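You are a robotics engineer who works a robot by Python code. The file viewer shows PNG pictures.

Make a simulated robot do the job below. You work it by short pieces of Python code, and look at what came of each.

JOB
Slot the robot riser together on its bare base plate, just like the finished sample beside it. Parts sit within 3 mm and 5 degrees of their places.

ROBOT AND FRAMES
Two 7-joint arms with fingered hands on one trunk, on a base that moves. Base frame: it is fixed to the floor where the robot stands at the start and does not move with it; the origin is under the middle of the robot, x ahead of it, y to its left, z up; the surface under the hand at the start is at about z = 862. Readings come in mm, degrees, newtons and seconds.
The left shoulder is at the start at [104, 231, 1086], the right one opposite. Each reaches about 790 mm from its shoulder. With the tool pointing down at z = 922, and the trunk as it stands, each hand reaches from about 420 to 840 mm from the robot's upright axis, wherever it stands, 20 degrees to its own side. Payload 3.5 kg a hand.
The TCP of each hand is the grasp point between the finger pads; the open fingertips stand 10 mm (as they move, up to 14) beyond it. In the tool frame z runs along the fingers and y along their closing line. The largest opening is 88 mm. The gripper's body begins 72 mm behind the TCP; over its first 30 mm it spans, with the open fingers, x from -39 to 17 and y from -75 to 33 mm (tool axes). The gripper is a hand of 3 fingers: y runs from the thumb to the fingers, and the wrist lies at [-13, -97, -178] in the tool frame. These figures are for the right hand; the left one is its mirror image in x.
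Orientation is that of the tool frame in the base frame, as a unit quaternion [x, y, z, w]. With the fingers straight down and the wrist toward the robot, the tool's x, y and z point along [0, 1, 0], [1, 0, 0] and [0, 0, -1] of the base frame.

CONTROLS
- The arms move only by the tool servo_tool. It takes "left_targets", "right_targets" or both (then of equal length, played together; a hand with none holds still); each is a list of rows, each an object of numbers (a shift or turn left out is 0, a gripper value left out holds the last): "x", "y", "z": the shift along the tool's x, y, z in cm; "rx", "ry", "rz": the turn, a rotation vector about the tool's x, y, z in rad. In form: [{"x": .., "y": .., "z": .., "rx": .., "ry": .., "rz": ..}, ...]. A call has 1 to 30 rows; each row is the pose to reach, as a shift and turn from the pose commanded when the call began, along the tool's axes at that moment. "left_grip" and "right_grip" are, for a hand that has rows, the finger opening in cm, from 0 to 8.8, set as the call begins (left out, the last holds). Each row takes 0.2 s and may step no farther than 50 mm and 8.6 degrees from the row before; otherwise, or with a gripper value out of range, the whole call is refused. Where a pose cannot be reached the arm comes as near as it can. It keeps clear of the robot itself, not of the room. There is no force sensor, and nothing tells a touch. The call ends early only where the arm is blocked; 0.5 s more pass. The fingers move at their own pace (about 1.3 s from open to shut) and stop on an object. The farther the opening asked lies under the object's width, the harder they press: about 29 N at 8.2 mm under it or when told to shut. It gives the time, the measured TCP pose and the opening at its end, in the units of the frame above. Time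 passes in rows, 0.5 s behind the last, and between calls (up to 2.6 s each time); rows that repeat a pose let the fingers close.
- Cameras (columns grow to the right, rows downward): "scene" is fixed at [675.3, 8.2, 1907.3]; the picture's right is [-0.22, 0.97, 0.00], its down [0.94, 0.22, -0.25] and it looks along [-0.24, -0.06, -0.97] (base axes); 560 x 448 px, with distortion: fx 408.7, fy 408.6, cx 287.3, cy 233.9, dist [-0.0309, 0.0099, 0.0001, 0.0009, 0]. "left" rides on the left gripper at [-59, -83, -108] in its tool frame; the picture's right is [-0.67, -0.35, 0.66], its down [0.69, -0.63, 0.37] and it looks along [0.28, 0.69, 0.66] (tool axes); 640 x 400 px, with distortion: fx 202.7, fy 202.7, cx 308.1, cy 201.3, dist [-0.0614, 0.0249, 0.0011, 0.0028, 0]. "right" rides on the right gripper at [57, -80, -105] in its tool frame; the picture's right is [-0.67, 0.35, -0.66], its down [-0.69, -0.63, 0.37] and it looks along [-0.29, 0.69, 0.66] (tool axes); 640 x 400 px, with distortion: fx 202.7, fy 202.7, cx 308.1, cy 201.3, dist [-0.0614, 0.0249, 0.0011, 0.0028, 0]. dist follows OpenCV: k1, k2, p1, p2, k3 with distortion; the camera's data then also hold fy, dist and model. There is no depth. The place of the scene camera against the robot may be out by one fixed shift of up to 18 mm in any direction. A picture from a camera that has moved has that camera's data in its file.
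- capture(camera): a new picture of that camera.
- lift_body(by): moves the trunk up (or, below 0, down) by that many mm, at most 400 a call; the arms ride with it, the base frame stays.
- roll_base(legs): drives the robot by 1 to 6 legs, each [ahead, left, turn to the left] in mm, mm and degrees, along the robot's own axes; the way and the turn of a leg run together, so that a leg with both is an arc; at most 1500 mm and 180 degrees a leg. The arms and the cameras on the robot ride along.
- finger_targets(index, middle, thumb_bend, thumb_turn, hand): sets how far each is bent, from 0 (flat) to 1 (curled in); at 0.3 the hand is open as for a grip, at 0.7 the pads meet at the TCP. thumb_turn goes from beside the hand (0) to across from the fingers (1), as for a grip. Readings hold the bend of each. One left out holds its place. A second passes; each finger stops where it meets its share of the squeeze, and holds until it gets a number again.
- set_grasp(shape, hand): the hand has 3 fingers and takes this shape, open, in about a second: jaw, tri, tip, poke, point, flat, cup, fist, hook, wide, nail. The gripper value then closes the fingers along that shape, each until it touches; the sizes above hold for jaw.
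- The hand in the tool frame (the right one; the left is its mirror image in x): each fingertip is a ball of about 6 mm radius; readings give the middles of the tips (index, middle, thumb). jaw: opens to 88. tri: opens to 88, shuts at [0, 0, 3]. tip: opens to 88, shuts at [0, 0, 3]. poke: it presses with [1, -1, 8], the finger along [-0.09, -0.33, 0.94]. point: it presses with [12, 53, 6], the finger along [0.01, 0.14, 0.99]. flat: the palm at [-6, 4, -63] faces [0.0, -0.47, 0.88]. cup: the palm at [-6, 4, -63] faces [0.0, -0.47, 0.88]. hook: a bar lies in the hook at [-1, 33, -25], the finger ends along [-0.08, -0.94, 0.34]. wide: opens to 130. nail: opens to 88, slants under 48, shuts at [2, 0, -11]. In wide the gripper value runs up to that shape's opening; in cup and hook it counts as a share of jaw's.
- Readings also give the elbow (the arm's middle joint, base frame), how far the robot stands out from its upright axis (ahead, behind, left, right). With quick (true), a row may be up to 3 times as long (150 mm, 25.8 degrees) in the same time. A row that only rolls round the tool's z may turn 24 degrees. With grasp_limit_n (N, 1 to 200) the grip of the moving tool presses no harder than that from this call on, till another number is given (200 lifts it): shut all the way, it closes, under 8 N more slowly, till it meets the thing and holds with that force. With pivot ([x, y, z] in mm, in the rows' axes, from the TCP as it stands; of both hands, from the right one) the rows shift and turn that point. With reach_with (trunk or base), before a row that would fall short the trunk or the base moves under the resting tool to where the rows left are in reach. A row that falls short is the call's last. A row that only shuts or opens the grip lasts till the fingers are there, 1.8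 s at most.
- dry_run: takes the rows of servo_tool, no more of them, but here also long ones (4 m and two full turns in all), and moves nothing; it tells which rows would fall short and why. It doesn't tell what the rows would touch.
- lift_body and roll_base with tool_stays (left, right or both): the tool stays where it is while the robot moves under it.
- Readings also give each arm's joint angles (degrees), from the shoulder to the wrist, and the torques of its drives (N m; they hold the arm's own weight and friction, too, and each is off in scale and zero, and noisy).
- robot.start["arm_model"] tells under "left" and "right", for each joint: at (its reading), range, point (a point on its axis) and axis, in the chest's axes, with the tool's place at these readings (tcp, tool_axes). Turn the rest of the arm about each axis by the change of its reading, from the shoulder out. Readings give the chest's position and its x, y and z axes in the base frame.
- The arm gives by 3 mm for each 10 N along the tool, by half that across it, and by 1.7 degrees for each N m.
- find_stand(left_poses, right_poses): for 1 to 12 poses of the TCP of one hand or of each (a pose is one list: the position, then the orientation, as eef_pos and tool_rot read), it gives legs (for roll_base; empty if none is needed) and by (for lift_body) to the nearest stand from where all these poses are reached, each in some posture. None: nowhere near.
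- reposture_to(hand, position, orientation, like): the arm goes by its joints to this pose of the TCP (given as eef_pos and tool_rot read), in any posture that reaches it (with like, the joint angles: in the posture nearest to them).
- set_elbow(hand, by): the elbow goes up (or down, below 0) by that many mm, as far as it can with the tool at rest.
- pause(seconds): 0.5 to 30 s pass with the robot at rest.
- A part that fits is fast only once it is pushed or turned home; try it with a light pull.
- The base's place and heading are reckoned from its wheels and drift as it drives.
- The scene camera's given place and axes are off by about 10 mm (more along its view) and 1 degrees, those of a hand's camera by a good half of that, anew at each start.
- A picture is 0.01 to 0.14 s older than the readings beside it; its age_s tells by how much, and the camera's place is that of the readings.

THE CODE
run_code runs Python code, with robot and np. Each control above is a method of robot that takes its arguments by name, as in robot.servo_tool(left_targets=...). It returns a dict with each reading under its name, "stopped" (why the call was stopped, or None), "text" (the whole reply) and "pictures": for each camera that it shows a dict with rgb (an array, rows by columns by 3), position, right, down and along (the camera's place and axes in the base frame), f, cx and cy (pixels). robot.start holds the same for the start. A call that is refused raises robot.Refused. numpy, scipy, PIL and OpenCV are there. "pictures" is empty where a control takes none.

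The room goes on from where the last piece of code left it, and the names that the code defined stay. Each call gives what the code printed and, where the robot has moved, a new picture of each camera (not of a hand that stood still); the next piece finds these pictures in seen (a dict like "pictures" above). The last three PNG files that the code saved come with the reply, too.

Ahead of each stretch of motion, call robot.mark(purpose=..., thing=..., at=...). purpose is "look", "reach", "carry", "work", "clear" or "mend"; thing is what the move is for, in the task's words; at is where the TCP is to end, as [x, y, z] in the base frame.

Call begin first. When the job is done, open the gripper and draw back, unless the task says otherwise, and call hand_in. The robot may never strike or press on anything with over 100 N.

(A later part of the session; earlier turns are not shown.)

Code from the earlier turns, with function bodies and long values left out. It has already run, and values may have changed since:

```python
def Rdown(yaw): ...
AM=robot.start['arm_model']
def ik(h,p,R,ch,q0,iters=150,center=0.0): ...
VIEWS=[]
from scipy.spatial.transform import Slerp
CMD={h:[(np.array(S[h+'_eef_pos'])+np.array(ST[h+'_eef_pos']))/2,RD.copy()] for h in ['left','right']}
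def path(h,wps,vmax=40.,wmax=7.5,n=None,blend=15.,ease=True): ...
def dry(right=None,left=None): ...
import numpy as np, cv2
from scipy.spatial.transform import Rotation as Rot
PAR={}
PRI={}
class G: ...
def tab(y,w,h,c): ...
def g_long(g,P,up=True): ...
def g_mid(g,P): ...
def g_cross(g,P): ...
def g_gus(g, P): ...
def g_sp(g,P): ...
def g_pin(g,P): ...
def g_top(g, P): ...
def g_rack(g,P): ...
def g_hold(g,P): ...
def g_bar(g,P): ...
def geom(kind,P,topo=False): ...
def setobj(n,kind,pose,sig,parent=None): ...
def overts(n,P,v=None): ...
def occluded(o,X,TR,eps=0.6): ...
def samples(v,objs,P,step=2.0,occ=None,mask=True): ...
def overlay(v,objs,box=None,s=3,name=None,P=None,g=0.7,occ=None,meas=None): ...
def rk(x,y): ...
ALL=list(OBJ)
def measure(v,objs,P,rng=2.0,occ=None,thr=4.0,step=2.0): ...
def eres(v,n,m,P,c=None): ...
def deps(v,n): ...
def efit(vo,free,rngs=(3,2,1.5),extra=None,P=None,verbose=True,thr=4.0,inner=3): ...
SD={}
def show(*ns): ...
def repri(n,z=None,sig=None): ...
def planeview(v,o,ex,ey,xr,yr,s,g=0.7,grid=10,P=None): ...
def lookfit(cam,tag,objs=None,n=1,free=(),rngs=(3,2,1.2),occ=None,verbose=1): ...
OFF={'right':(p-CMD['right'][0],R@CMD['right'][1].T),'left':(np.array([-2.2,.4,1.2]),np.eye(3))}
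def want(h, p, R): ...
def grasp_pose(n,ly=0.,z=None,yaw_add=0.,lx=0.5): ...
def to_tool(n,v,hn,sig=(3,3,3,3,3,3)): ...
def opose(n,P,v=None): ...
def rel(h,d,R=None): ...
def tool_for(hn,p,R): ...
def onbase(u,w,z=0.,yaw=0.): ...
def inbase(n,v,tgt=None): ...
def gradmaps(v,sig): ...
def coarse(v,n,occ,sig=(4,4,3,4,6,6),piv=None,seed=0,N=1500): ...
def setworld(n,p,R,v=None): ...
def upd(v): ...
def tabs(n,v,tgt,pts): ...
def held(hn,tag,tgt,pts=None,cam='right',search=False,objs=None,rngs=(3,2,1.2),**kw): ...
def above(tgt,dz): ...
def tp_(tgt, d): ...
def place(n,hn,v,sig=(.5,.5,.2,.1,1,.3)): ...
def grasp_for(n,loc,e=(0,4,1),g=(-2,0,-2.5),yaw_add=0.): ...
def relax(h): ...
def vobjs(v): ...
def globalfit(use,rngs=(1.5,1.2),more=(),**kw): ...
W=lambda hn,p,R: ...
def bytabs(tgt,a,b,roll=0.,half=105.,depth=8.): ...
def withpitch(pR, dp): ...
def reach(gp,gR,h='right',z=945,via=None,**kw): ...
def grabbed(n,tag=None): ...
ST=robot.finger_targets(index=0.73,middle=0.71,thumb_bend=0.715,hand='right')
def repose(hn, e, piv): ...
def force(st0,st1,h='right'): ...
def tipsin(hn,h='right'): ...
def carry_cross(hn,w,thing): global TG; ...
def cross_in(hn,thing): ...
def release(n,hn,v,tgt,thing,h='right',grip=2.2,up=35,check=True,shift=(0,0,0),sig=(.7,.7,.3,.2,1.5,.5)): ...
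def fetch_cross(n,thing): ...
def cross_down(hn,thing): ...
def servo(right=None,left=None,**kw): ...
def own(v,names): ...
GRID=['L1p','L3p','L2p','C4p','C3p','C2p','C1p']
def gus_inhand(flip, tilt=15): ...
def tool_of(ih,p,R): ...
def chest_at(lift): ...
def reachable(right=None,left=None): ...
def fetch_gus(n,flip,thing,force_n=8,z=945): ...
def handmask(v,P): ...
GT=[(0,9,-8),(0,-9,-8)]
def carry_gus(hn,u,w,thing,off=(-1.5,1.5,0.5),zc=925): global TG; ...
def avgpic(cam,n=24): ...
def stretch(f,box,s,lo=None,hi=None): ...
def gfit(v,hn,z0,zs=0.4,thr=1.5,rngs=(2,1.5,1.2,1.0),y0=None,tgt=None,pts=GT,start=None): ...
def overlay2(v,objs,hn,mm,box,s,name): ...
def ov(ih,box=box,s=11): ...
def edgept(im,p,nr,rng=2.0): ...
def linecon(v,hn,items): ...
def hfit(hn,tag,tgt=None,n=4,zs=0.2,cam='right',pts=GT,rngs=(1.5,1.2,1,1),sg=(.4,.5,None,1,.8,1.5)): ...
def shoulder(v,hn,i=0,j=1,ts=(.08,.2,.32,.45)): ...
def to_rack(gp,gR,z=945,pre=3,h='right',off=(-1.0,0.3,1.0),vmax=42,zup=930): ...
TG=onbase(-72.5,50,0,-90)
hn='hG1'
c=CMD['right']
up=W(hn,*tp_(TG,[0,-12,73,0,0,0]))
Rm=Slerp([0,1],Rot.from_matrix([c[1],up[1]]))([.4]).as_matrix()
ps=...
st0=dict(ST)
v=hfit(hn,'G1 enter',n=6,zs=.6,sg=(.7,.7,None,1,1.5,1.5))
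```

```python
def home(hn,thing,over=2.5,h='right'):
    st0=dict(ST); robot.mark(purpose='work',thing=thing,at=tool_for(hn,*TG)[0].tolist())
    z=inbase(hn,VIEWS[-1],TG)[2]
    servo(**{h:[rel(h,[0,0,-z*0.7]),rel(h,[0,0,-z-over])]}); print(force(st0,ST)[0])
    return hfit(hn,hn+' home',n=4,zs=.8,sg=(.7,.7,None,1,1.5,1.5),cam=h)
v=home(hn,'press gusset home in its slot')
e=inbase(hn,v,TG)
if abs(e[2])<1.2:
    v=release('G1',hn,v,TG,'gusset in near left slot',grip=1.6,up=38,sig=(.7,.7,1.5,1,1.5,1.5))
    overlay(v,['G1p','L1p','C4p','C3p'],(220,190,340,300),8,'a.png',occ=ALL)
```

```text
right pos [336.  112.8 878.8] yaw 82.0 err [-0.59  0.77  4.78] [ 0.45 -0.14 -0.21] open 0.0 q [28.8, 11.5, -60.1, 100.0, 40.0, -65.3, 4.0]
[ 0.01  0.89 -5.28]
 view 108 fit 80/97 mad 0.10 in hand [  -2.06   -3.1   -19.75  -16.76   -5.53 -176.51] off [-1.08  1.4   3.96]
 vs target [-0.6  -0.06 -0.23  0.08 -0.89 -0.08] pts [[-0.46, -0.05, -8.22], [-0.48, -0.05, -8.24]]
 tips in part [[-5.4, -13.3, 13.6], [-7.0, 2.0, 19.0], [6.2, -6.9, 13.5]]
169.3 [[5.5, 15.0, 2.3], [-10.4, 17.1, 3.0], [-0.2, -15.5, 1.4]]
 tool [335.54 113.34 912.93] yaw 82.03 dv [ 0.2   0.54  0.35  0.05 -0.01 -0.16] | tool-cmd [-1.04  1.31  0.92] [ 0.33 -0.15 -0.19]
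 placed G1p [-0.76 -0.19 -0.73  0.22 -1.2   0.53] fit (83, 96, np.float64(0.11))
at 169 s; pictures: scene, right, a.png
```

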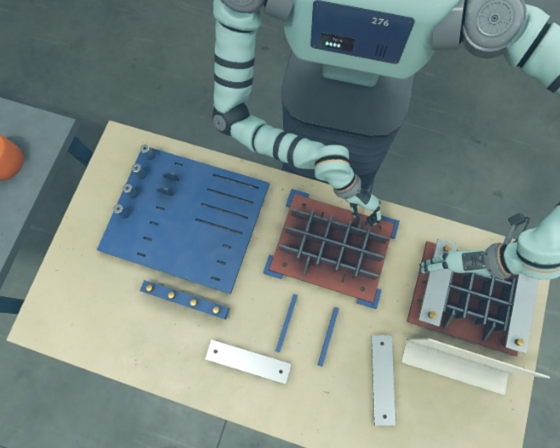

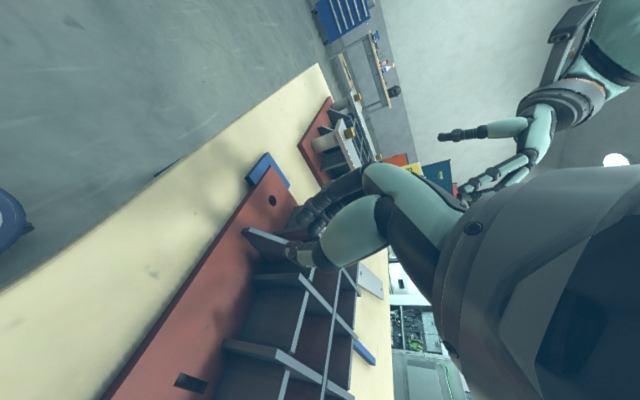

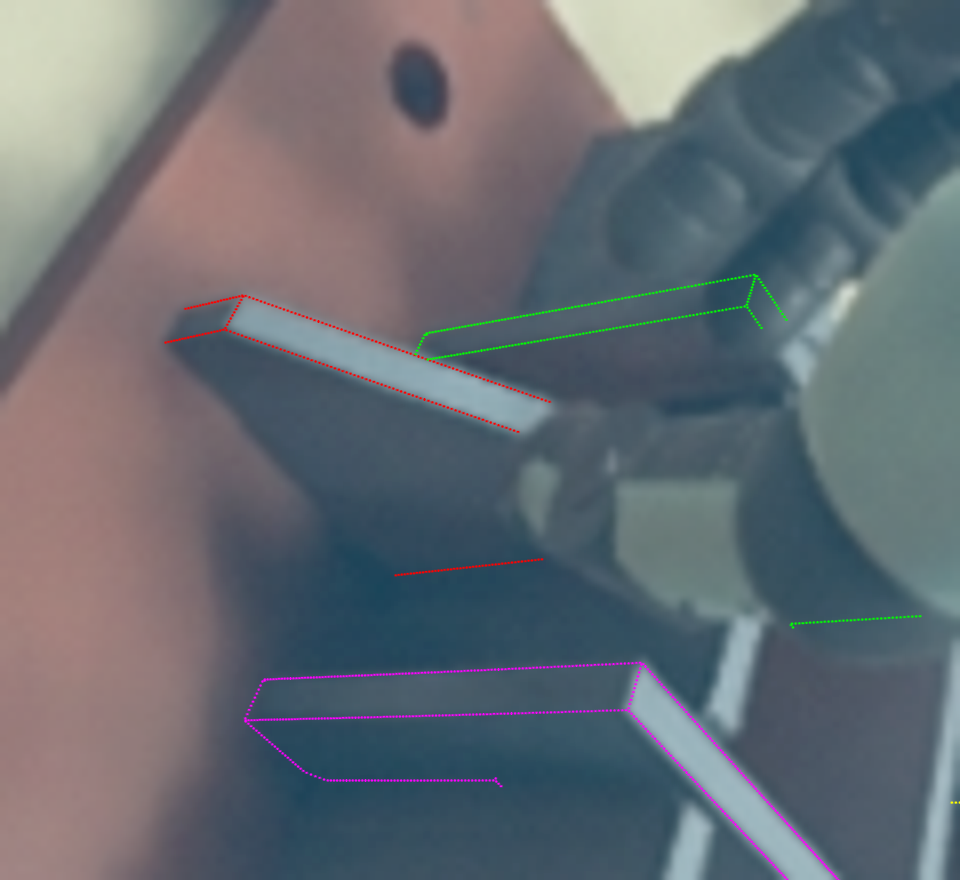

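```python
GRID.append('G1p'); PAR['G1p'][2]=860.0
v=fetch_gus('G2',1,'gusset for near right slot',force_n=8,z=942)
if v is not None and 'hG2' in PAR:
    TG=onbase(-72.5,-50,0,-90); hn='hG2'
    robot.mark(purpose='carry',thing='gusset to near right slot',at=tool_for(hn,*TG)[0].tolist())
    c=CMD['right']; up=W(hn,*tp_(TG,[0,-12,73,0,0,0]))
    Rm=Slerp([0,1],Rot.from_matrix([c[1],up[1]]))([.14]).as_matrix()
    ps1=[rel('right',[0,0,3])]+path('right',[rel('right',[0,0,22]),(c[0]+[2,35,52],Rm[0])],vmax=30,blend=8)
    if reachable(ps1) and abs(PAR[hn][2]+19.5)<2:
        servo(right=ps1)
        v=hfit(hn,'G2 lifted',n=4,zs=.5,rngs=(2.5,2,1.2,1),sg=(1.5,1.5,None,2,3,3))
        overlay2(v,v['objs'],hn,v['mm'],(255,205,330,275),11,'a.png')
```

```text
16
right pos [ 322.1 -422.6  883. ] yaw 173.4 err [-0.52 -0.29 -0.28] [ 0.23  0.11 -0.24] open 20.7 q [31.9, 65.4, -48.7, 74.1, 145.5, -129.2, -122.5]
view 110 right pregrasp G2 mad 0.28 
 tool [ 321.37 -421.6   883.21] yaw 173.36 dv [ 0.26  1.42  0.12  0.15 -0.02 -0.11] | tool-cmd [-1.26  0.71 -0.07] [ 0.36  0.1  -0.28]
 pregrasp error [-0.26  0.41  1.93]
175.2 [[5.0, 4.0, 3.1], [-9.1, 5.0, 4.2], [0.2, -11.0, 3.4]] [0.7, 0.7, 0.67, 1.0]
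view 111 right grasped G2 mad 0.19 
 tool [ 321.5  -421.22  881.2 ] yaw 173.47 dv [ 0.17  1.04  0.52  0.05 -0.05 -0.11] | tool-cmd [-1.38  1.5  -0.14] [ 0.14  0.07 -0.44]
 moved [ 0.27 -0.04  0.35  0.27  3.2  -0.34]
 in hand [  -3.19   -2.03  -19.63  -14.51    1.21 -178.17]
 tips in part [[-7.7, -10.7, 14.1], [-8.3, 3.2, 16.6], [7.4, -6.5, 15.3]]
right pos [ 324.4 -388.2  932.9] yaw 161.4 err [-0.48 -0.48 -0.45] [ 0.22 -0.02  0.06] open 3.3 q [31.8, 72.6, -47.1, 86.9, 151.2, -120.3, -109.7]
 view 112 fit 128/137 mad 0.11 in hand [  -2.88   -3.07  -19.61  -13.78   -3.63 -179.92] off [-1.78  0.97 -0.48]
 vs target [391.14  22.76  54.52   0.67  -1.78  75.95] pts [[382.38, 16.21, 46.63], [399.84, 29.84, 46.42]]
 tips in part [[-5.4, -11.3, 13.9], [-6.8, 3.0, 18.3], [7.5, -7.2, 16.0]]
at 177 s; pictures: scene, right, a.png
```

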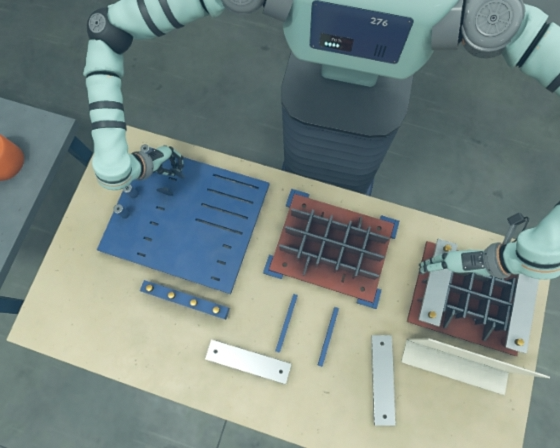

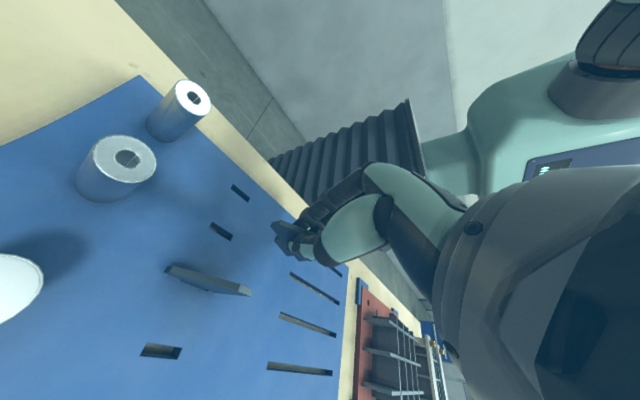

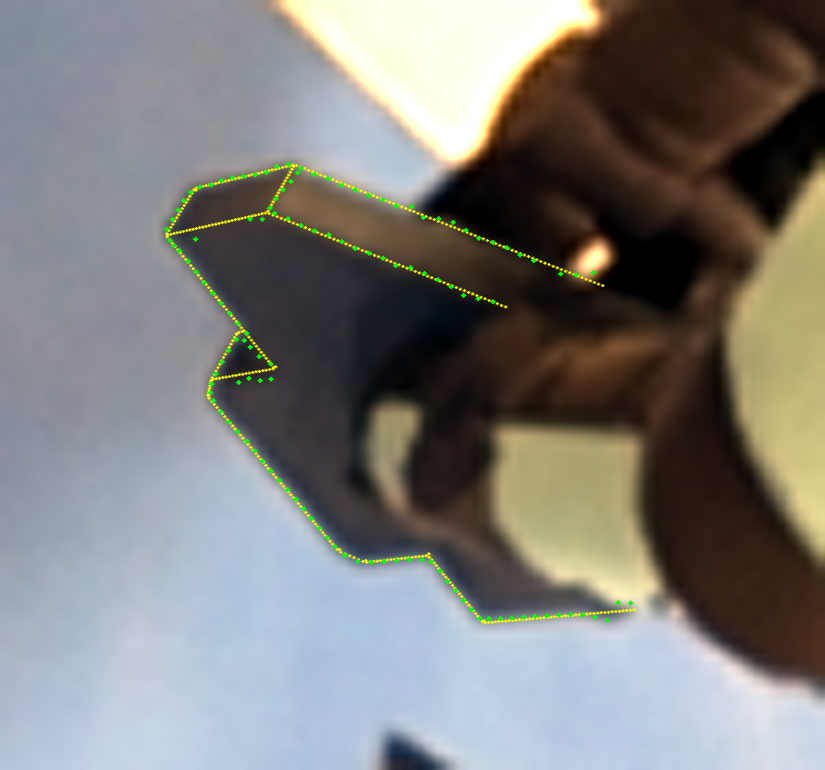

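```python
print(ST['right_fingertips'],ST['right_bend'])
OFF['right']=(np.array([-1.5,2.0,0.8]),np.eye(3))
c=CMD['right']; up=W(hn,*tp_(TG,[0,-12,73,0,0,0])); Rm=Slerp([0,1],Rot.from_matrix([c[1],up[1]]))([.5]).as_matrix()
ps=path('right',[(np.array([335,-190,946.]),Rm[0]),up,W(hn,*tp_(TG,[0,-8,40,0,0,0])),W(hn,*tp_(TG,[0,-2.5,12,0,0,0]))],vmax=42,blend=10)
if reachable(ps):
    servo(right=ps)
    v=hfit(hn,'G2 hover',n=6,rngs=(2.5,2,1.2,1),sg=(.8,.8,None,1.5,2,2.5))
    overlay2(v,v['objs'],hn,v['mm'],(255,205,330,275),11,'a.png');print(ST['right_fingertips'],ST['right_bend'])
```

```text
[[4.7, 3.4, 3.8], [-10.2, 5.1, 3.0], [0.0, -9.4, 1.9]] [0.71, 0.71, 0.66, 1.0]
right pos [327.7  13.4 891.8] yaw 85.1 err [0.11 1.2  2.1 ] [ 0.06 -0.12 -0.24] open 1.0 q [28.2, 30.5, -58.0, 114.9, 54.5, -65.8, 0.2]
 view 113 fit 113/139 mad 0.18 in hand [  -4.1    -2.72  -19.68  -14.05   -6.93 -177.65] off [-0.63  0.78  2.03]
 vs target [ 2.35 -1.85 13.01 -0.03 -3.72  1.95] pts [[2.56, -1.84, 5.02], [3.17, -1.83, 5.03]]
 tips in part [[-7.1, -11.0, 14.0], [-7.0, 2.6, 17.8], [7.4, -5.4, 15.9]]
[[5.1, 4.3, 4.4], [-8.9, 5.3, 4.0], [-1.8, -9.6, 2.2]] [0.7, 0.7, 0.67, 1.0]
at 180 s; pictures: scene, right, a.png
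```

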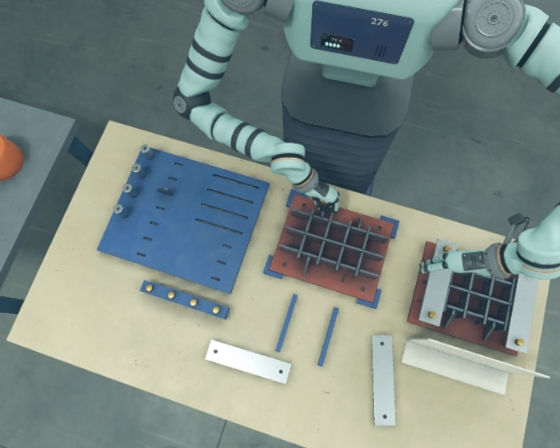

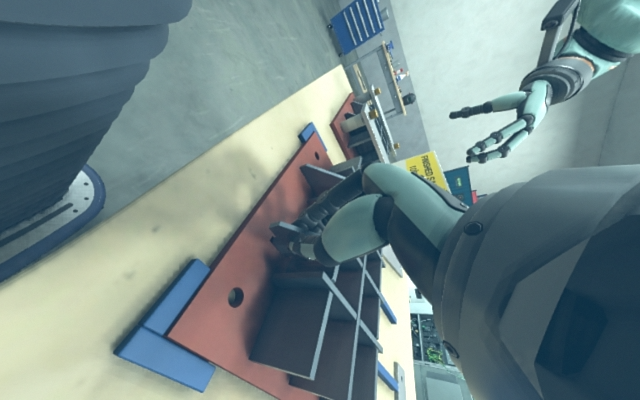

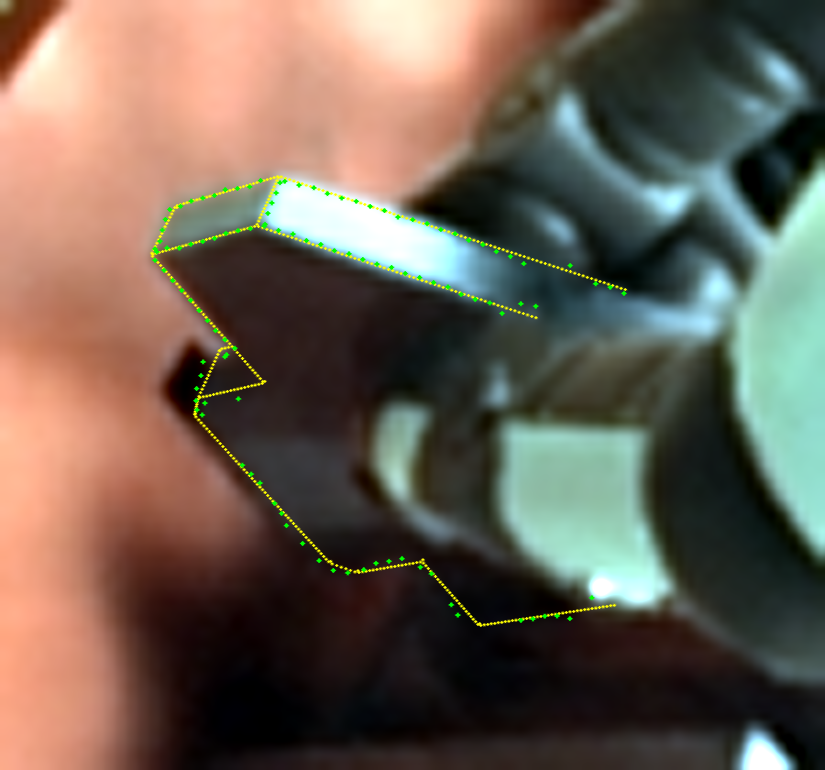

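```python
servo(right=[W(hn,*tp_(TG,[0.3,-1.4,11.3,0,-.5,0])),W(hn,*tp_(TG,[0.0,-0.8,9.6,0,-.5,0]))])
v=hfit(hn,'G2 low',n=8,rngs=(2,1.5,1.2,1),sg=(.6,.6,None,1,1.5,2))
overlay2(v,v['objs'],hn,v['mm'],(255,205,330,275),11,'a.png');print(ST['right_fingertips'],ST['right_bend'])
```

```text
right pos [327.8  14.2 888.2] yaw 83.5 err [-1.05  0.56  1.77] [-0.17  0.11  0.1 ] open 1.1 q [26.0, 30.5, -57.2, 114.3, 52.3, -61.3, -1.2]
 view 114 fit 102/138 mad 0.15 in hand [  -4.34   -2.35  -19.73  -14.4    -7.16 -179.1 ] off [-0.84  1.32  1.32]
 vs target [-0.28 -1.45  8.7  -0.71 -0.58 -1.1 ] pts [[-0.03, -1.56, 0.59], [-0.37, -1.55, 0.81]]
 tips in part [[-7.1, -10.9, 14.0], [-8.0, 2.1, 18.3], [6.7, -7.3, 15.6]]
[[5.1, 4.3, 4.4], [-8.5, 6.0, 3.6], [0.6, -9.1, 2.1]] [0.7, 0.7, 0.67, 1.0]
at 181 s; pictures: scene, right, a.png
```

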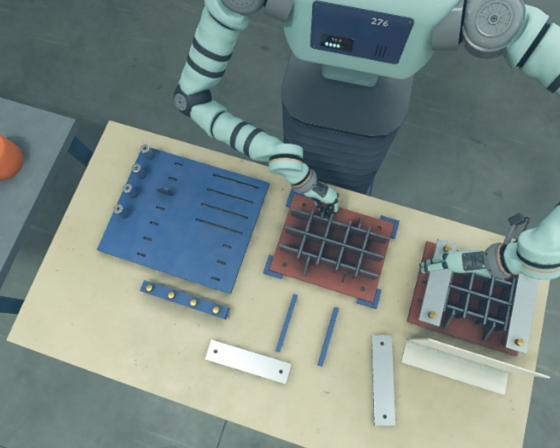

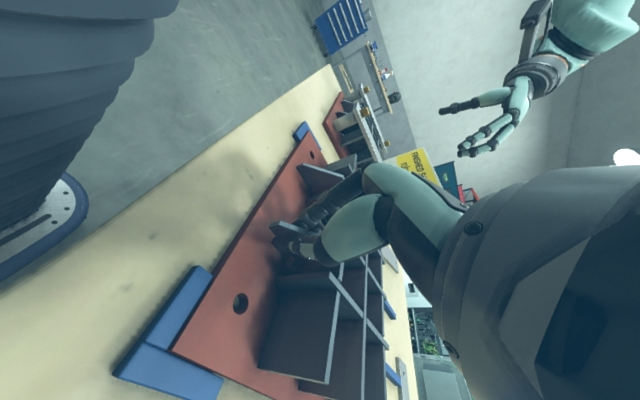

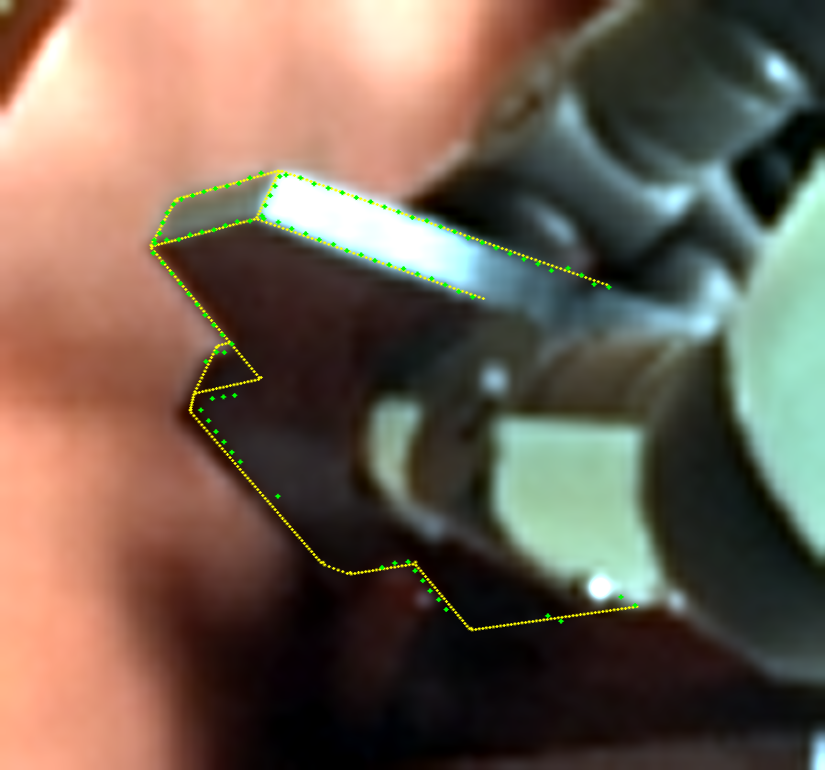

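```python
st0=dict(ST)
servo(right=[W(hn,*tp_(TG,[0,-0.6,7.8,-.3,-.5,-.3])),W(hn,*tp_(TG,[0,-0.4,4.5,-.3,-.5,-.3]))])
print(force(st0,ST))
v=hfit(hn,'G2 enter',n=6,zs=.6,sg=(.7,.7,None,1,1.5,1.5))
overlay2(v,v['objs'],hn,v['mm'],(255,205,330,275),11,'a.png')
```

```text
right pos [329.2  13.  884.2] yaw 84.0 err [-0.5  -0.17  2.01] [-0.07  0.03 -0.24] open 1.1 q [26.0, 30.8, -57.4, 113.6, 52.3, -60.0, -2.8]
(array([ 0.5 , -0.03, -0.25]), array([-0.07,  0.21,  0.07, -0.1 ,  0.03,  0.08, -0.03]))
 view 115 fit 85/110 mad 0.10 in hand [  -4.08   -2.21  -19.97  -14.61   -6.28 -178.91] off [-0.39  0.96  1.92]
 vs target [ 0.06  0.02  4.88 -0.44  0.35 -0.36] pts [[0.06, -0.05, -3.19], [-0.05, -0.04, -3.05]]
 tips in part [[-7.0, -10.8, 14.1], [-8.0, 2.1, 18.5], [6.8, -7.3, 15.9]]
at 182 s; pictures: scene, right, a.png
```

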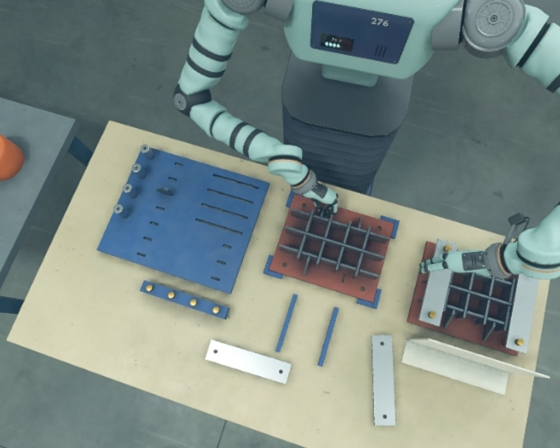

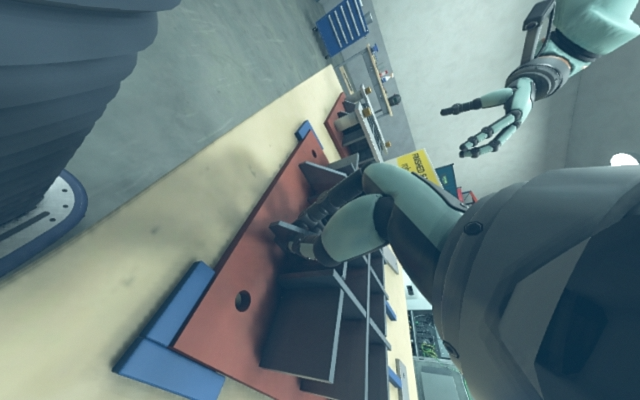

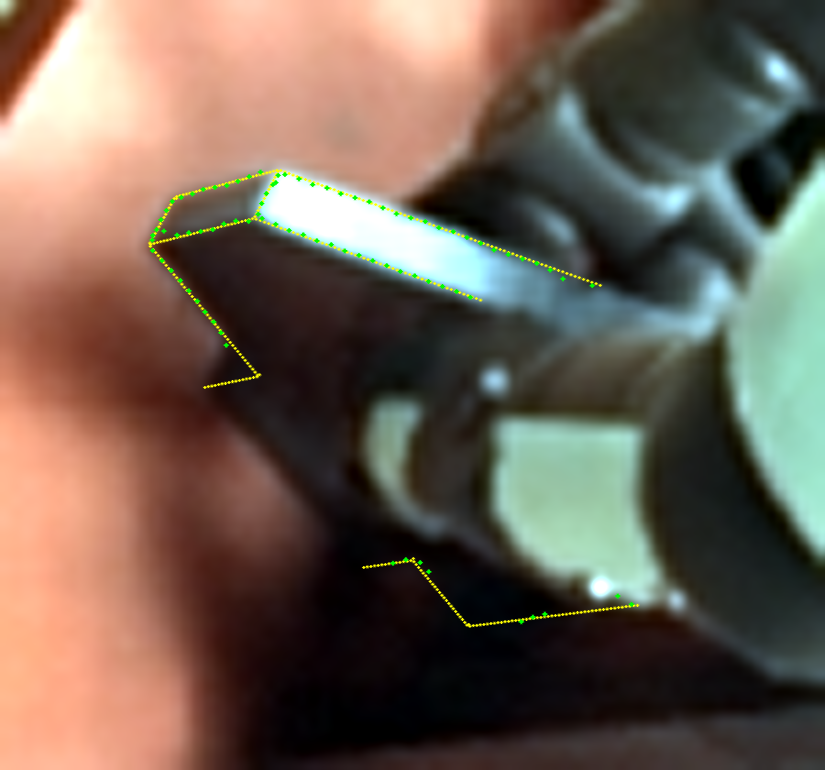

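```python
v=home(hn,'press gusset home in its slot')
e=inbase(hn,v,TG)
if abs(e[2])<1.2:
    v=release('G2',hn,v,TG,'gusset in near right slot',grip=1.6,up=38,sig=(.7,.7,1.5,1,1.5,1.5))
    overlay(v,['G2p','G1p','C1p','C2p'],(220,150,380,310),6,'a.png',occ=ALL)
```

```text
right pos [329.3  13.7 878. ] yaw 84.0 err [-0.4   0.53  3.19] [ 0.04  0.03 -0.22] open 1.4 q [25.6, 30.5, -57.8, 112.6, 51.6, -58.7, -3.7]
[-0.55  0.71 -6.38]
 view 116 fit 70/78 mad 0.11 in hand [  -3.82   -2.76  -19.73  -14.7    -7.46 -179.16] off [-1.2   1.74  3.39]
 vs target [-0.91 -0.36 -0.64 -0.51 -0.61 -0.6 ] pts [[-0.73, -0.43, -8.72], [-0.92, -0.43, -8.56]]
 tips in part [[-6.5, -11.4, 13.8], [-7.4, 1.6, 18.2], [7.3, -7.8, 15.4]]
183.8 [[5.3, 14.6, 4.8], [-9.6, 16.3, 3.5], [0.3, -15.2, 1.9]]
 tool [329.43  14.01 913.43] yaw 83.94 dv [-0.21 -0.42  0.4   0.13 -0.04 -0.06] | tool-cmd [-0.27  0.84  0.62] [-0.07  0.06 -0.32]
 placed G2p [-0.69 -0.32 -0.83 -0.39 -0.43 -0.8 ] fit (100, 105, np.float64(0.09))
at 184 s; pictures: scene, right, a.png
```

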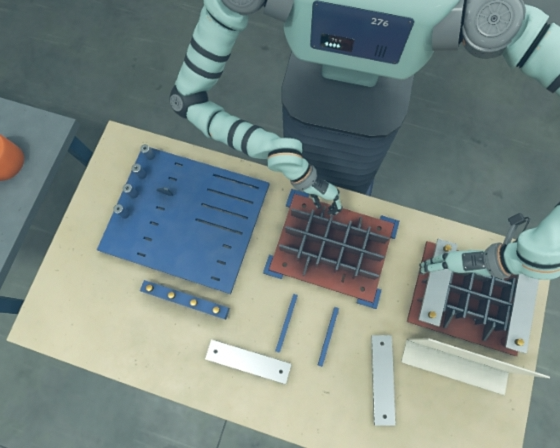

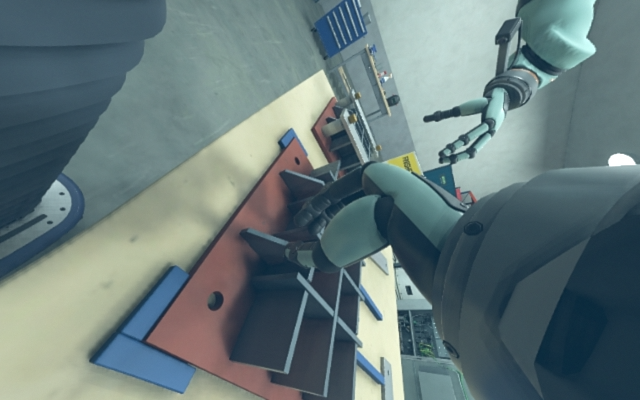

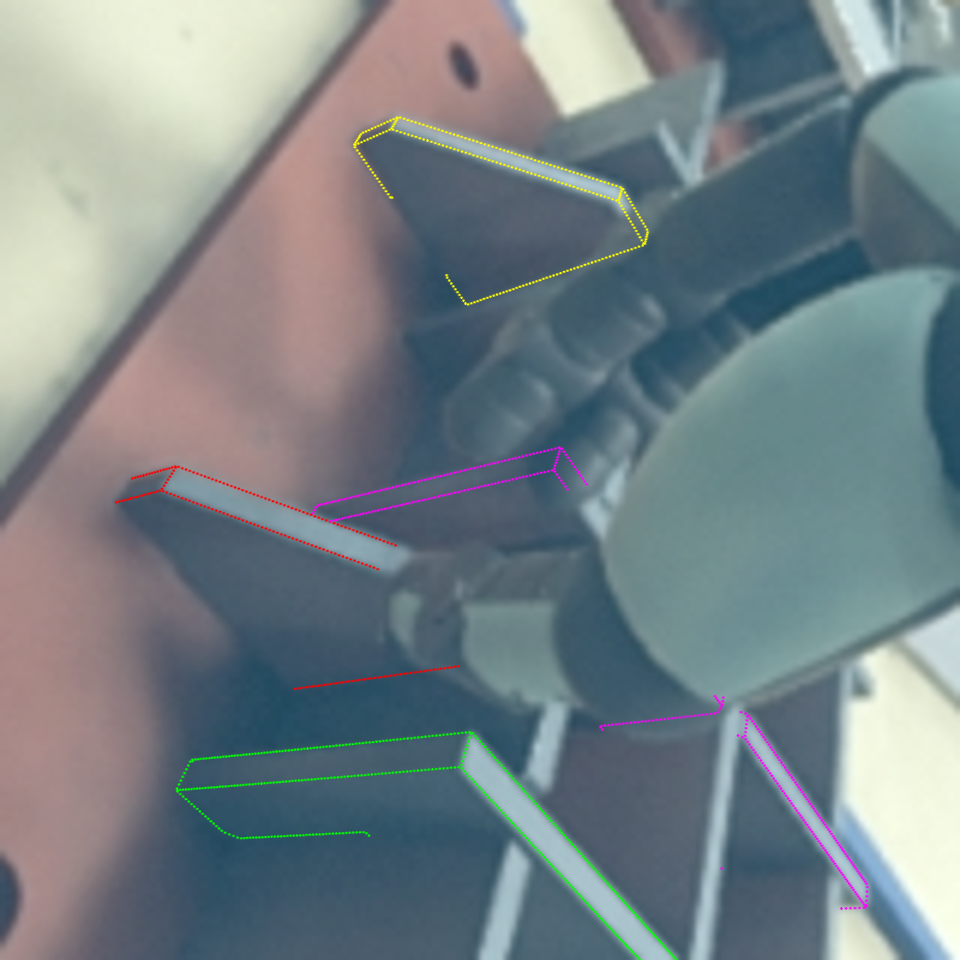

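```python
GRID.append('G2p'); PAR['G2p'][2]=860.0
v=fetch_gus('G3',0,'gusset for far left slot',force_n=8,z=940)
if v is not None and 'hG3' in PAR:
    TG=onbase(72.5,50,0,90); hn='hG3'
    robot.mark(purpose='carry',thing='gusset to far left slot',at=tool_for(hn,*TG)[0].tolist())
    c=CMD['right']; up=W(hn,*tp_(TG,[0,-12,73,0,0,0]))
    Rm=Slerp([0,1],Rot.from_matrix([c[1],up[1]]))([.14]).as_matrix()
    ps1=[rel('right',[0,0,3])]+path('right',[rel('right',[0,0,22]),(c[0]+[12,35,52],Rm[0])],vmax=30,blend=8)
    if reachable(ps1) and abs(PAR[hn][2]+18.7)<2:
        servo(right=ps1)
        v=hfit(hn,'G3 lifted',n=4,zs=.5,rngs=(2.5,2,1.2,1),sg=(1.5,1.5,None,2,3,3))
        overlay2(v,v['objs'],hn,v['mm'],(255,188,330,268),11,'a.png')
```

```text
16
right pos [ 370.7 -424.   883.5] yaw -6.6 err [-1.38  0.09  0.47] [ 0.34  0.07 -0.26] open 19.1 q [-12.9, 64.0, -8.7, 104.1, 68.4, -39.6, 35.5]
view 118 right pregrasp G3 mad 0.10 
 tool [ 370.75 -424.26  883.37] yaw -6.55 dv [ 0.07  0.16 -0.35  0.05 -0.    0.01] | tool-cmd [-1.33 -0.17  0.33] [ 0.36  0.13 -0.18]
 pregrasp error [-0.33 -0.47  2.33]
189.2 [[4.9, 2.2, 2.6], [-10.0, 4.4, 3.5], [0.2, -11.0, 4.0]] [0.69, 0.71, 0.67, 1.0]
view 119 right grasped G3 mad 0.12 
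 tool [ 370.2  -423.29  881.08] yaw -6.53 dv [ 0.14 -0.45 -0.75  0.    0.04 -0.05] | tool-cmd [-2.21  0.33  0.37] [ 0.25  0.19 -0.36]
 moved [-0.67 -1.48 -0.75 -0.06 -1.01  0.38]
 in hand [ -2.46  -1.59 -19.76 -14.93   1.09   2.57]
 tips in part [[4.6, 1.6, 18.3], [6.2, -12.6, 13.6], [-8.7, -2.0, 15.6]]
right pos [ 381.6 -388.1  932.2] yaw 5.9 err [-2.81  0.52 -0.5 ] [-0.01  0.1  -0.47] open 1.3 q [-7.9, 70.8, -10.2, 109.3, 81.2, -44.2, 27.4]
 view 120 fit 116/205 mad 0.15 in hand [ -2.61  -1.07 -19.58 -15.29   6.48  11.14] off [-1.88  0.96  0.16]
 vs target [-490.96   69.93   53.58   -1.17    2.49  -68.85] pts [[-482.85, 64.45, 45.4], [-499.63, 75.95, 45.77]]
 tips in part [[3.8, 0.3, 18.2], [4.3, -14.2, 13.8], [-9.1, -3.2, 16.6]]
at 191 s; pictures: scene, right, a.png
```

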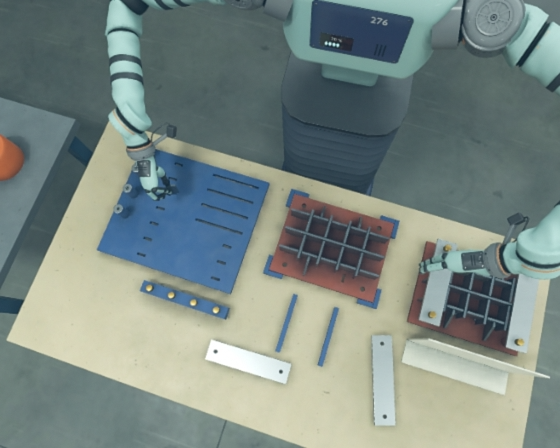

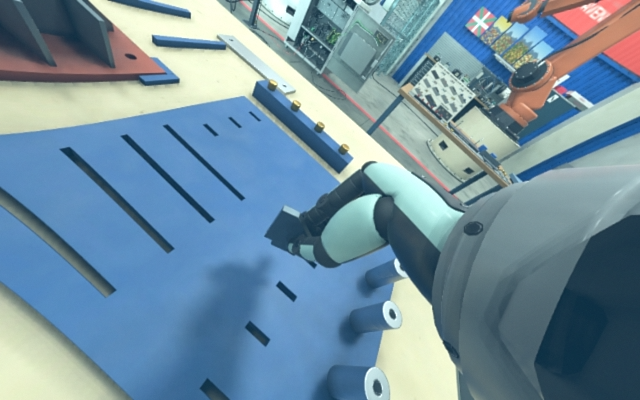

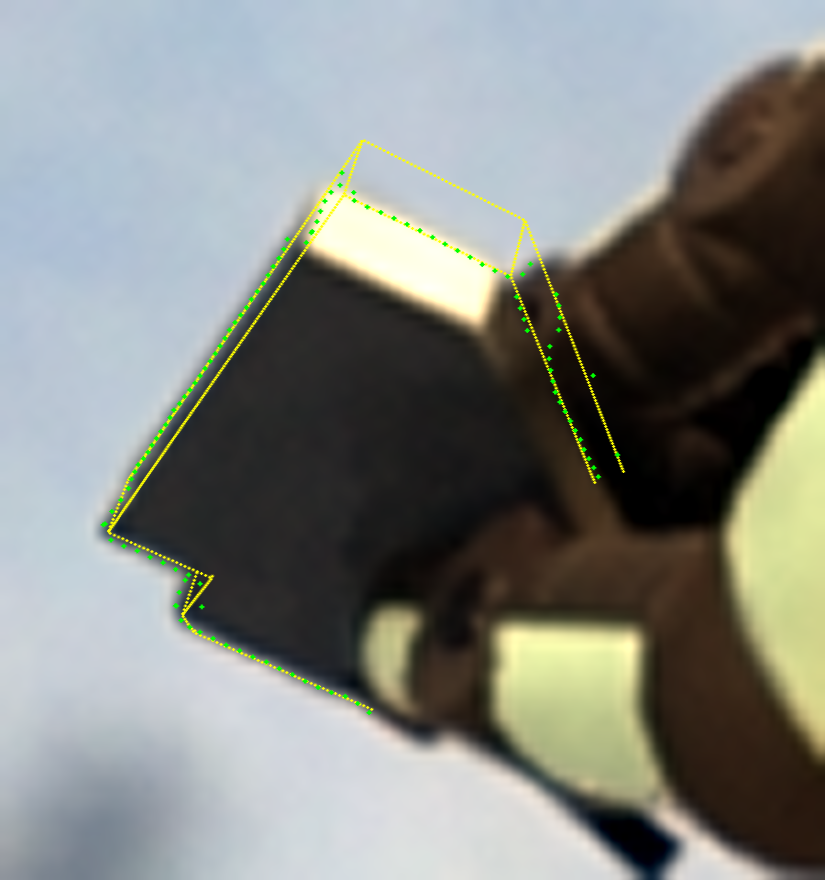

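```python
def refit(v,hn,z0=None,zs=0.5,sig=(2,2,1.5,3,5,5)):
    coarse(v,hn,v['objs'],sig=sig); m=PAR[hn].copy()
    if z0 is not None: m[2]=z0
    PRI[hn]=(m,np.array([3,3,zs,3,3,3])); M=efit([(v,[hn],v['objs'])],[hn],rngs=(2,1.5,1.2,1),thr=2.5,verbose=False); mm=M[0][1][hn]; r=eres(v,hn,mm,PAR); v['mm']=mm
    print(' fit %d/%d mad %.2f'%(len(r),mm['n0'],np.median(np.abs(r))),'in hand',PAR[hn],SD[hn]); print(' vs target',inbase(hn,v,TG),tabs(hn,v,TG,GT).round(2).tolist()); tipsin(hn,v['cam']); v['held']=(hn,PAR[hn].copy())
PAR[hn]=np.array([-3.5,-0.5,-19.3,-15,1,10]); refit(v,hn,None,3); refit(v,hn,-19.2,.4,sig=(.5,.5,.5,1,1,1))
overlay2(v,v['objs'],hn,v['mm'],(255,188,330,268),11,'a.png'); print(ST['right_fingertips'],ST['right_bend'])
```

```text
coarse hG3 [-2.5   0.47  2.82 -1.66 -1.64 -2.85] score 0.504 (was 0.465)
 fit 149/203 mad 0.10 in hand [ -3.49  -0.91 -19.24 -16.33   0.44   9.55] [0.56 0.37 0.88 0.4  0.42 0.53]
 vs target [-491.05   70.82   53.93   -2.1    -3.16  -70.44] [[-482.71, 64.32, 45.62], [-499.66, 76.3, 46.28]]
 tips in part [[6.4, -0.1, 17.4], [6.9, -14.5, 12.6], [-6.4, -3.9, 17.0]]
 coarse hG3 [-1.    0.11  0.81 -0.32 -0.6  -2.15] score 0.502 (was 0.494)
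 fit 147/202 mad 0.09 in hand [ -3.47  -0.93 -19.26 -16.34   0.45   9.56] [0.25 0.28 0.37 0.39 0.26 0.49]
 vs target [-491.06   70.8    53.9    -2.11   -3.15  -70.43] [[-482.72, 64.3, 45.59], [-499.67, 76.27, 46.25]]
 tips in part [[6.4, -0.1, 17.4], [6.8, -14.5, 12.6], [-6.5, -3.9, 17.0]]
[[4.9, 2.2, 2.6], [-10.0, 5.1, 3.1], [-0.9, -9.9, 1.8]] [0.7, 0.7, 0.66, 1.0]
at 191 s; pictures: a.png
```

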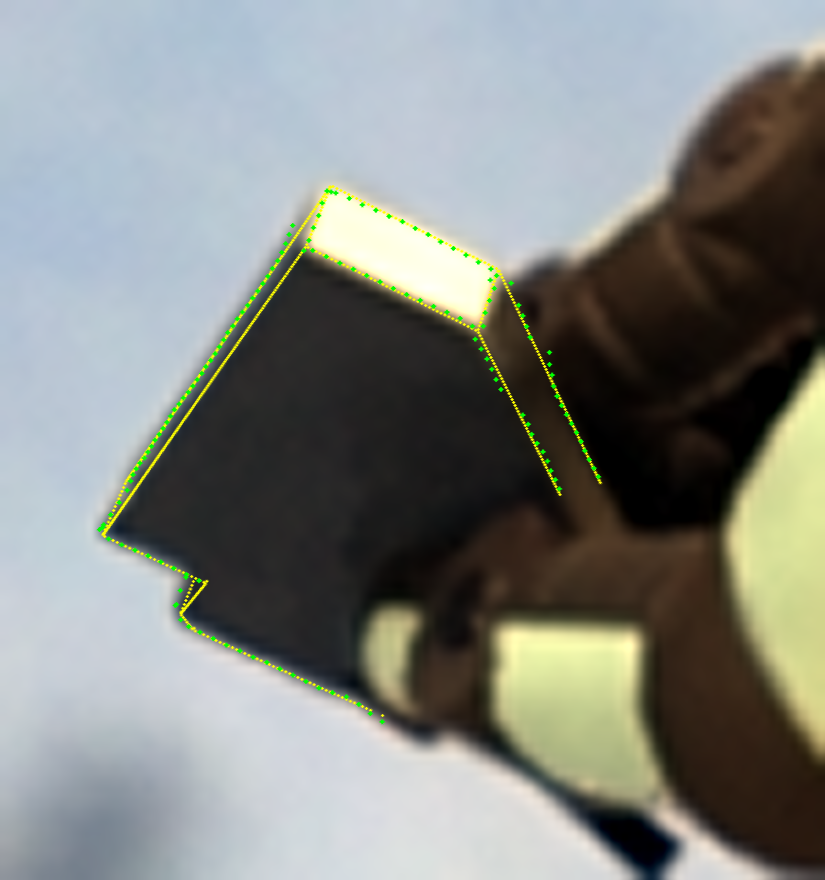

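```python
OFF['right']=(np.array([-1.5,1.0,0.5]),np.eye(3))
def ps_g3():
    c=CMD['right']; up=W(hn,*tp_(TG,[0,-12,73,0,0,0])); Rm=Slerp([0,1],Rot.from_matrix([c[1],up[1]]))([.45]).as_matrix()
    return path('right',[(np.array([450,-170,950.]),Rm[0]),up,W(hn,*tp_(TG,[0,-8,40,0,0,0])),W(hn,*tp_(TG,[0,-3.5,15,0,0,0]))],vmax=42,blend=10)
ps=ps_g3(); dry(ps+[W(hn,*tp_(TG,[0,0,5,0,0,0])),W(hn,*tp_(TG,[0,0,-3,0,0,0]))])
q=np.array(ST['right_joints'] if 'right_joints' in ST else 0); print([k for k in ST if 'right' in k])
```

```text
right hand would fall short: row 16, 17 (row 16: the arm is stretched; short by 10.0 mm and 0.0 degrees; the last pose is in reach with the trunk moved by -100.0 mm; with reach_with the robot looks for a place from which the rows are in reach)
right fingertips at the last pose, as now bent (base frame): [[490.0, 106.0, 875.0], [505.0, 105.0, 870.0], [493.0, 93.0, 874.0]]
['right_eef_pos', 'right_tool_rot', 'right_opening', 'right_shape', 'right_bend', 'right_fingertips', 'right_joint angles', 'right_joint torques', 'right_elbow', "right joints allow a turn about the tool's z of"]
at 191 s; pictures: scene
```

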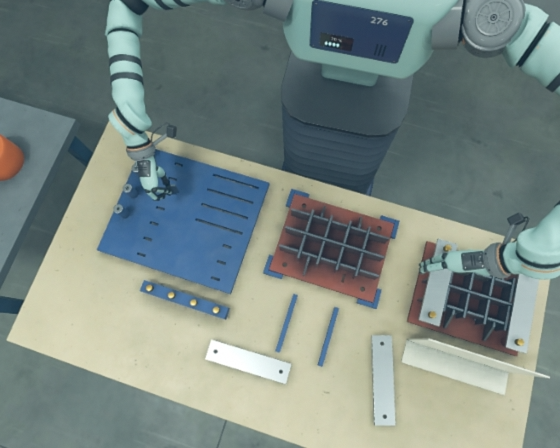

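```python
qr=np.array(ST['right_joint angles']); print(qr,AM['right']['range'])
def chk(p,R,lift,h='right',q0=None):
    best=None
    for q in ([q0] if q0 is not None else [qr,np.array([28,30,-58,114,54,-65,0.]),np.array([55,14,-46,45,114,-80,-35.])]):
        r=ik(h,p,R,chest_at(lift),q,center=300.)
        if best is None or (r[1]<1,r[2])>(best[1]<1,best[2]): best=r
    return best
T={'G3':tool_for(hn,*TG)}
for n in ['S1','S4']:
    for y in (-49,0,41): T[n+' %d'%y]=(np.r_[PAR[n][:2],894],Rdown(y)); T[n+' up %d'%y]=(np.r_[PAR[n][:2],965],Rdown(y))
for nm,u,w,ys in (('FL',85,105,(-49,86,130)),('FR',85,-105,(41,)),('NL',-85,105,(41,86)),('NR',-85,-105,(-49,130))):
    for y in ys: T[nm+' %d'%y]=(onbase(u,w,32)[0],Rdown(y)); T[nm+' up %d'%y]=(onbase(u,w,100)[0],Rdown(y))
for k,(p,R) in T.items():
    print(k.ljust(10),' | '.join('%d: e%.0f m%.0f el%.0f'%((L,)+(lambda r:(r[1],r[2],r[0][3]))(chk(p,R,L))) for L in (150,120,90,50)))
print(PAR['d_sp'],PAR['d_pin'],PAR['d_top'], {k:PAR[k] for k in PAR if k.startswith('d_')})
```

```text
[ -7.9  70.8 -10.2 109.3  81.2 -44.2  27.4] [[-66.0, 170.0], [-23.0, 147.0], [-147.0, 147.0], [2.0, 144.0], [-164.0, 164.0], [-164.0, 164.0], [-172.0, 172.0]]
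G3         150: e0 m29 el46 | 120: e0 m34 el56 | 90: e0 m38 el64 | 50: e0 m42 el72
S1 -49     150: e0 m14 el130 | 120: e0 m10 el134 | 90: e0 m6 el138 | 50: e0 m3 el141
S1 up -49  150: e0 m8 el136 | 120: e0 m5 el139 | 90: e0 m3 el141 | 50: e0 m2 el142
S1 0       150: e0 m25 el119 | 120: e0 m21 el123 | 90: e0 m17 el127 | 50: e0 m14 el130
S1 up 0    150: e0 m19 el125 | 120: e0 m16 el128 | 90: e0 m14 el130 | 50: e0 m13 el131
S1 41      150: e0 m33 el104 | 120: e0 m32 el108 | 90: e0 m31 el111 | 50: e0 m29 el115
S1 up 41   150: e0 m32 el109 | 120: e0 m32 el112 | 90: e0 m30 el114 | 50: e0 m24 el115
S4 -49     150: e0 m45 el99 | 120: e0 m40 el104 | 90: e0 m36 el108 | 50: e0 m31 el113
S4 up -49  150: e0 m39 el105 | 120: e0 m36 el108 | 90: e0 m33 el111 | 50: e0 m32 el112
S4 0       150: e0 m53 el91 | 120: e0 m48 el96 | 90: e0 m44 el100 | 50: e0 m41 el103
S4 up 0    150: e0 m47 el97 | 120: e0 m44 el100 | 90: e0 m42 el102 | 50: e0 m40 el104
S4 41      150: e0 m45 el71 | 120: e0 m43 el77 | 90: e0 m40 el81 | 50: e0 m36 el86
S4 up 41   150: e0 m40 el77 | 120: e0 m37 el81 | 90: e0 m34 el84 | 50: e0 m30 el86
FL -49     150: e88 m1 el17 | 120: e49 m0 el12 | 90: e0 m4 el27 | 50: e0 m3 el41
FL up -49  150: e38 m0 el12 | 120: e0 m4 el26 | 90: e0 m10 el37 | 50: e119 m0 el49
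FL 86      150: e0 m24 el44 | 120: e0 m28 el54 | 90: e0 m32 el62 | 50: e0 m35 el69
FL up 86   150: e0 m29 el54 | 120: e0 m32 el61 | 90: e0 m34 el66 | 50: e0 m37 el71
FL 130     150: e34 m7 el9 | 120: e22 m12 el14 | 90: e10 m14 el17 | 50: e0 m18 el23
FL up 130  150: e22 m15 el18 | 120: e13 m12 el14 | 90: e4 m9 el11 | 50: e0 m20 el28
FR 41      150: e0 m44 el100 | 120: e0 m38 el106 | 90: e0 m33 el111 | 50: e0 m28 el116
FR up 41   150: e0 m38 el106 | 120: e0 m34 el110 | 90: e0 m30 el114 | 50: e0 m27 el117
NL 41      150: e0 m26 el98 | 120: e0 m27 el103 | 90: e0 m27 el107 | 50: e0 m29 el111
NL up 41   150: e0 m28 el104 | 120: e0 m30 el108 | 90: e0 m31 el110 | 50: e0 m31 el113
NL 86      150: e0 m33 el92 | 120: e0 m34 el97 | 90: e0 m36 el101 | 50: e0 m37 el106
NL up 86   150: e0 m35 el98 | 120: e0 m37 el102 | 90: e0 m38 el104 | 50: e0 m37 el107
NR -49     150: e0 m7 el114 | 120: e0 m3 el118 | 90: e8 m0 el122 | 50: e45 m0 el126
NR up -49  150: e10 m0 el120 | 120: e41 m0 el123 | 90: e69 m0 el126 | 50: e0 m0 el130
NR 130     150: e0 m37 el107 | 120: e0 m32 el112 | 90: e0 m27 el117 | 50: e0 m22 el122
NR up 130  150: e0 m31 el113 | 120: e0 m27 el117 | 90: e0 m24 el120 | 50: e0 m21 el123
[23.75 49.88  7.65 12.    8.  ] [15.56 13.35  8.   25.  ] [210.03  49.87   7.26  85.     8.44] {'d_base': array([219.9 , 279.92,   9.67,  49.99, 105.  ,  22.84,   5.85,  72.43,  50.  ,  22.71,  85.  , 105.  ,  12.66]), 'd_long': array([259.57,  50.01]), 'd_rib': array([49.97,  4.88,  6.1 ,  1.83, 25.72]), 'd_tab': array([105.  ,  21.92,   8.13,   1.64]), 'd_cross': array([131.63,  50.  ]), 'd_gus': array([19.5 , 25.11, 44.7 , 11.59,  9.78]), 'd_gtab': array([21.9 ,  8.13,  1.64]), 'd_sp': array([23.75, 49.88,  7.65, 12.  ,  8.  ]), 'd_pin': array([15.56, 13.35,  8.  , 25.  ]), 'd_top': array([210.03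,  49.87,   7.26,  85.  ,   8.44]), 'd_rack': array([320.05, 380.1 ,  11.44]), 'd_hold': array([ 29.74, 229.5 ,  29.52]), 'd_bar': array([149.26,  11.62,  10.92])}
at 191 s; pictures: none, as the robot has not moved
```

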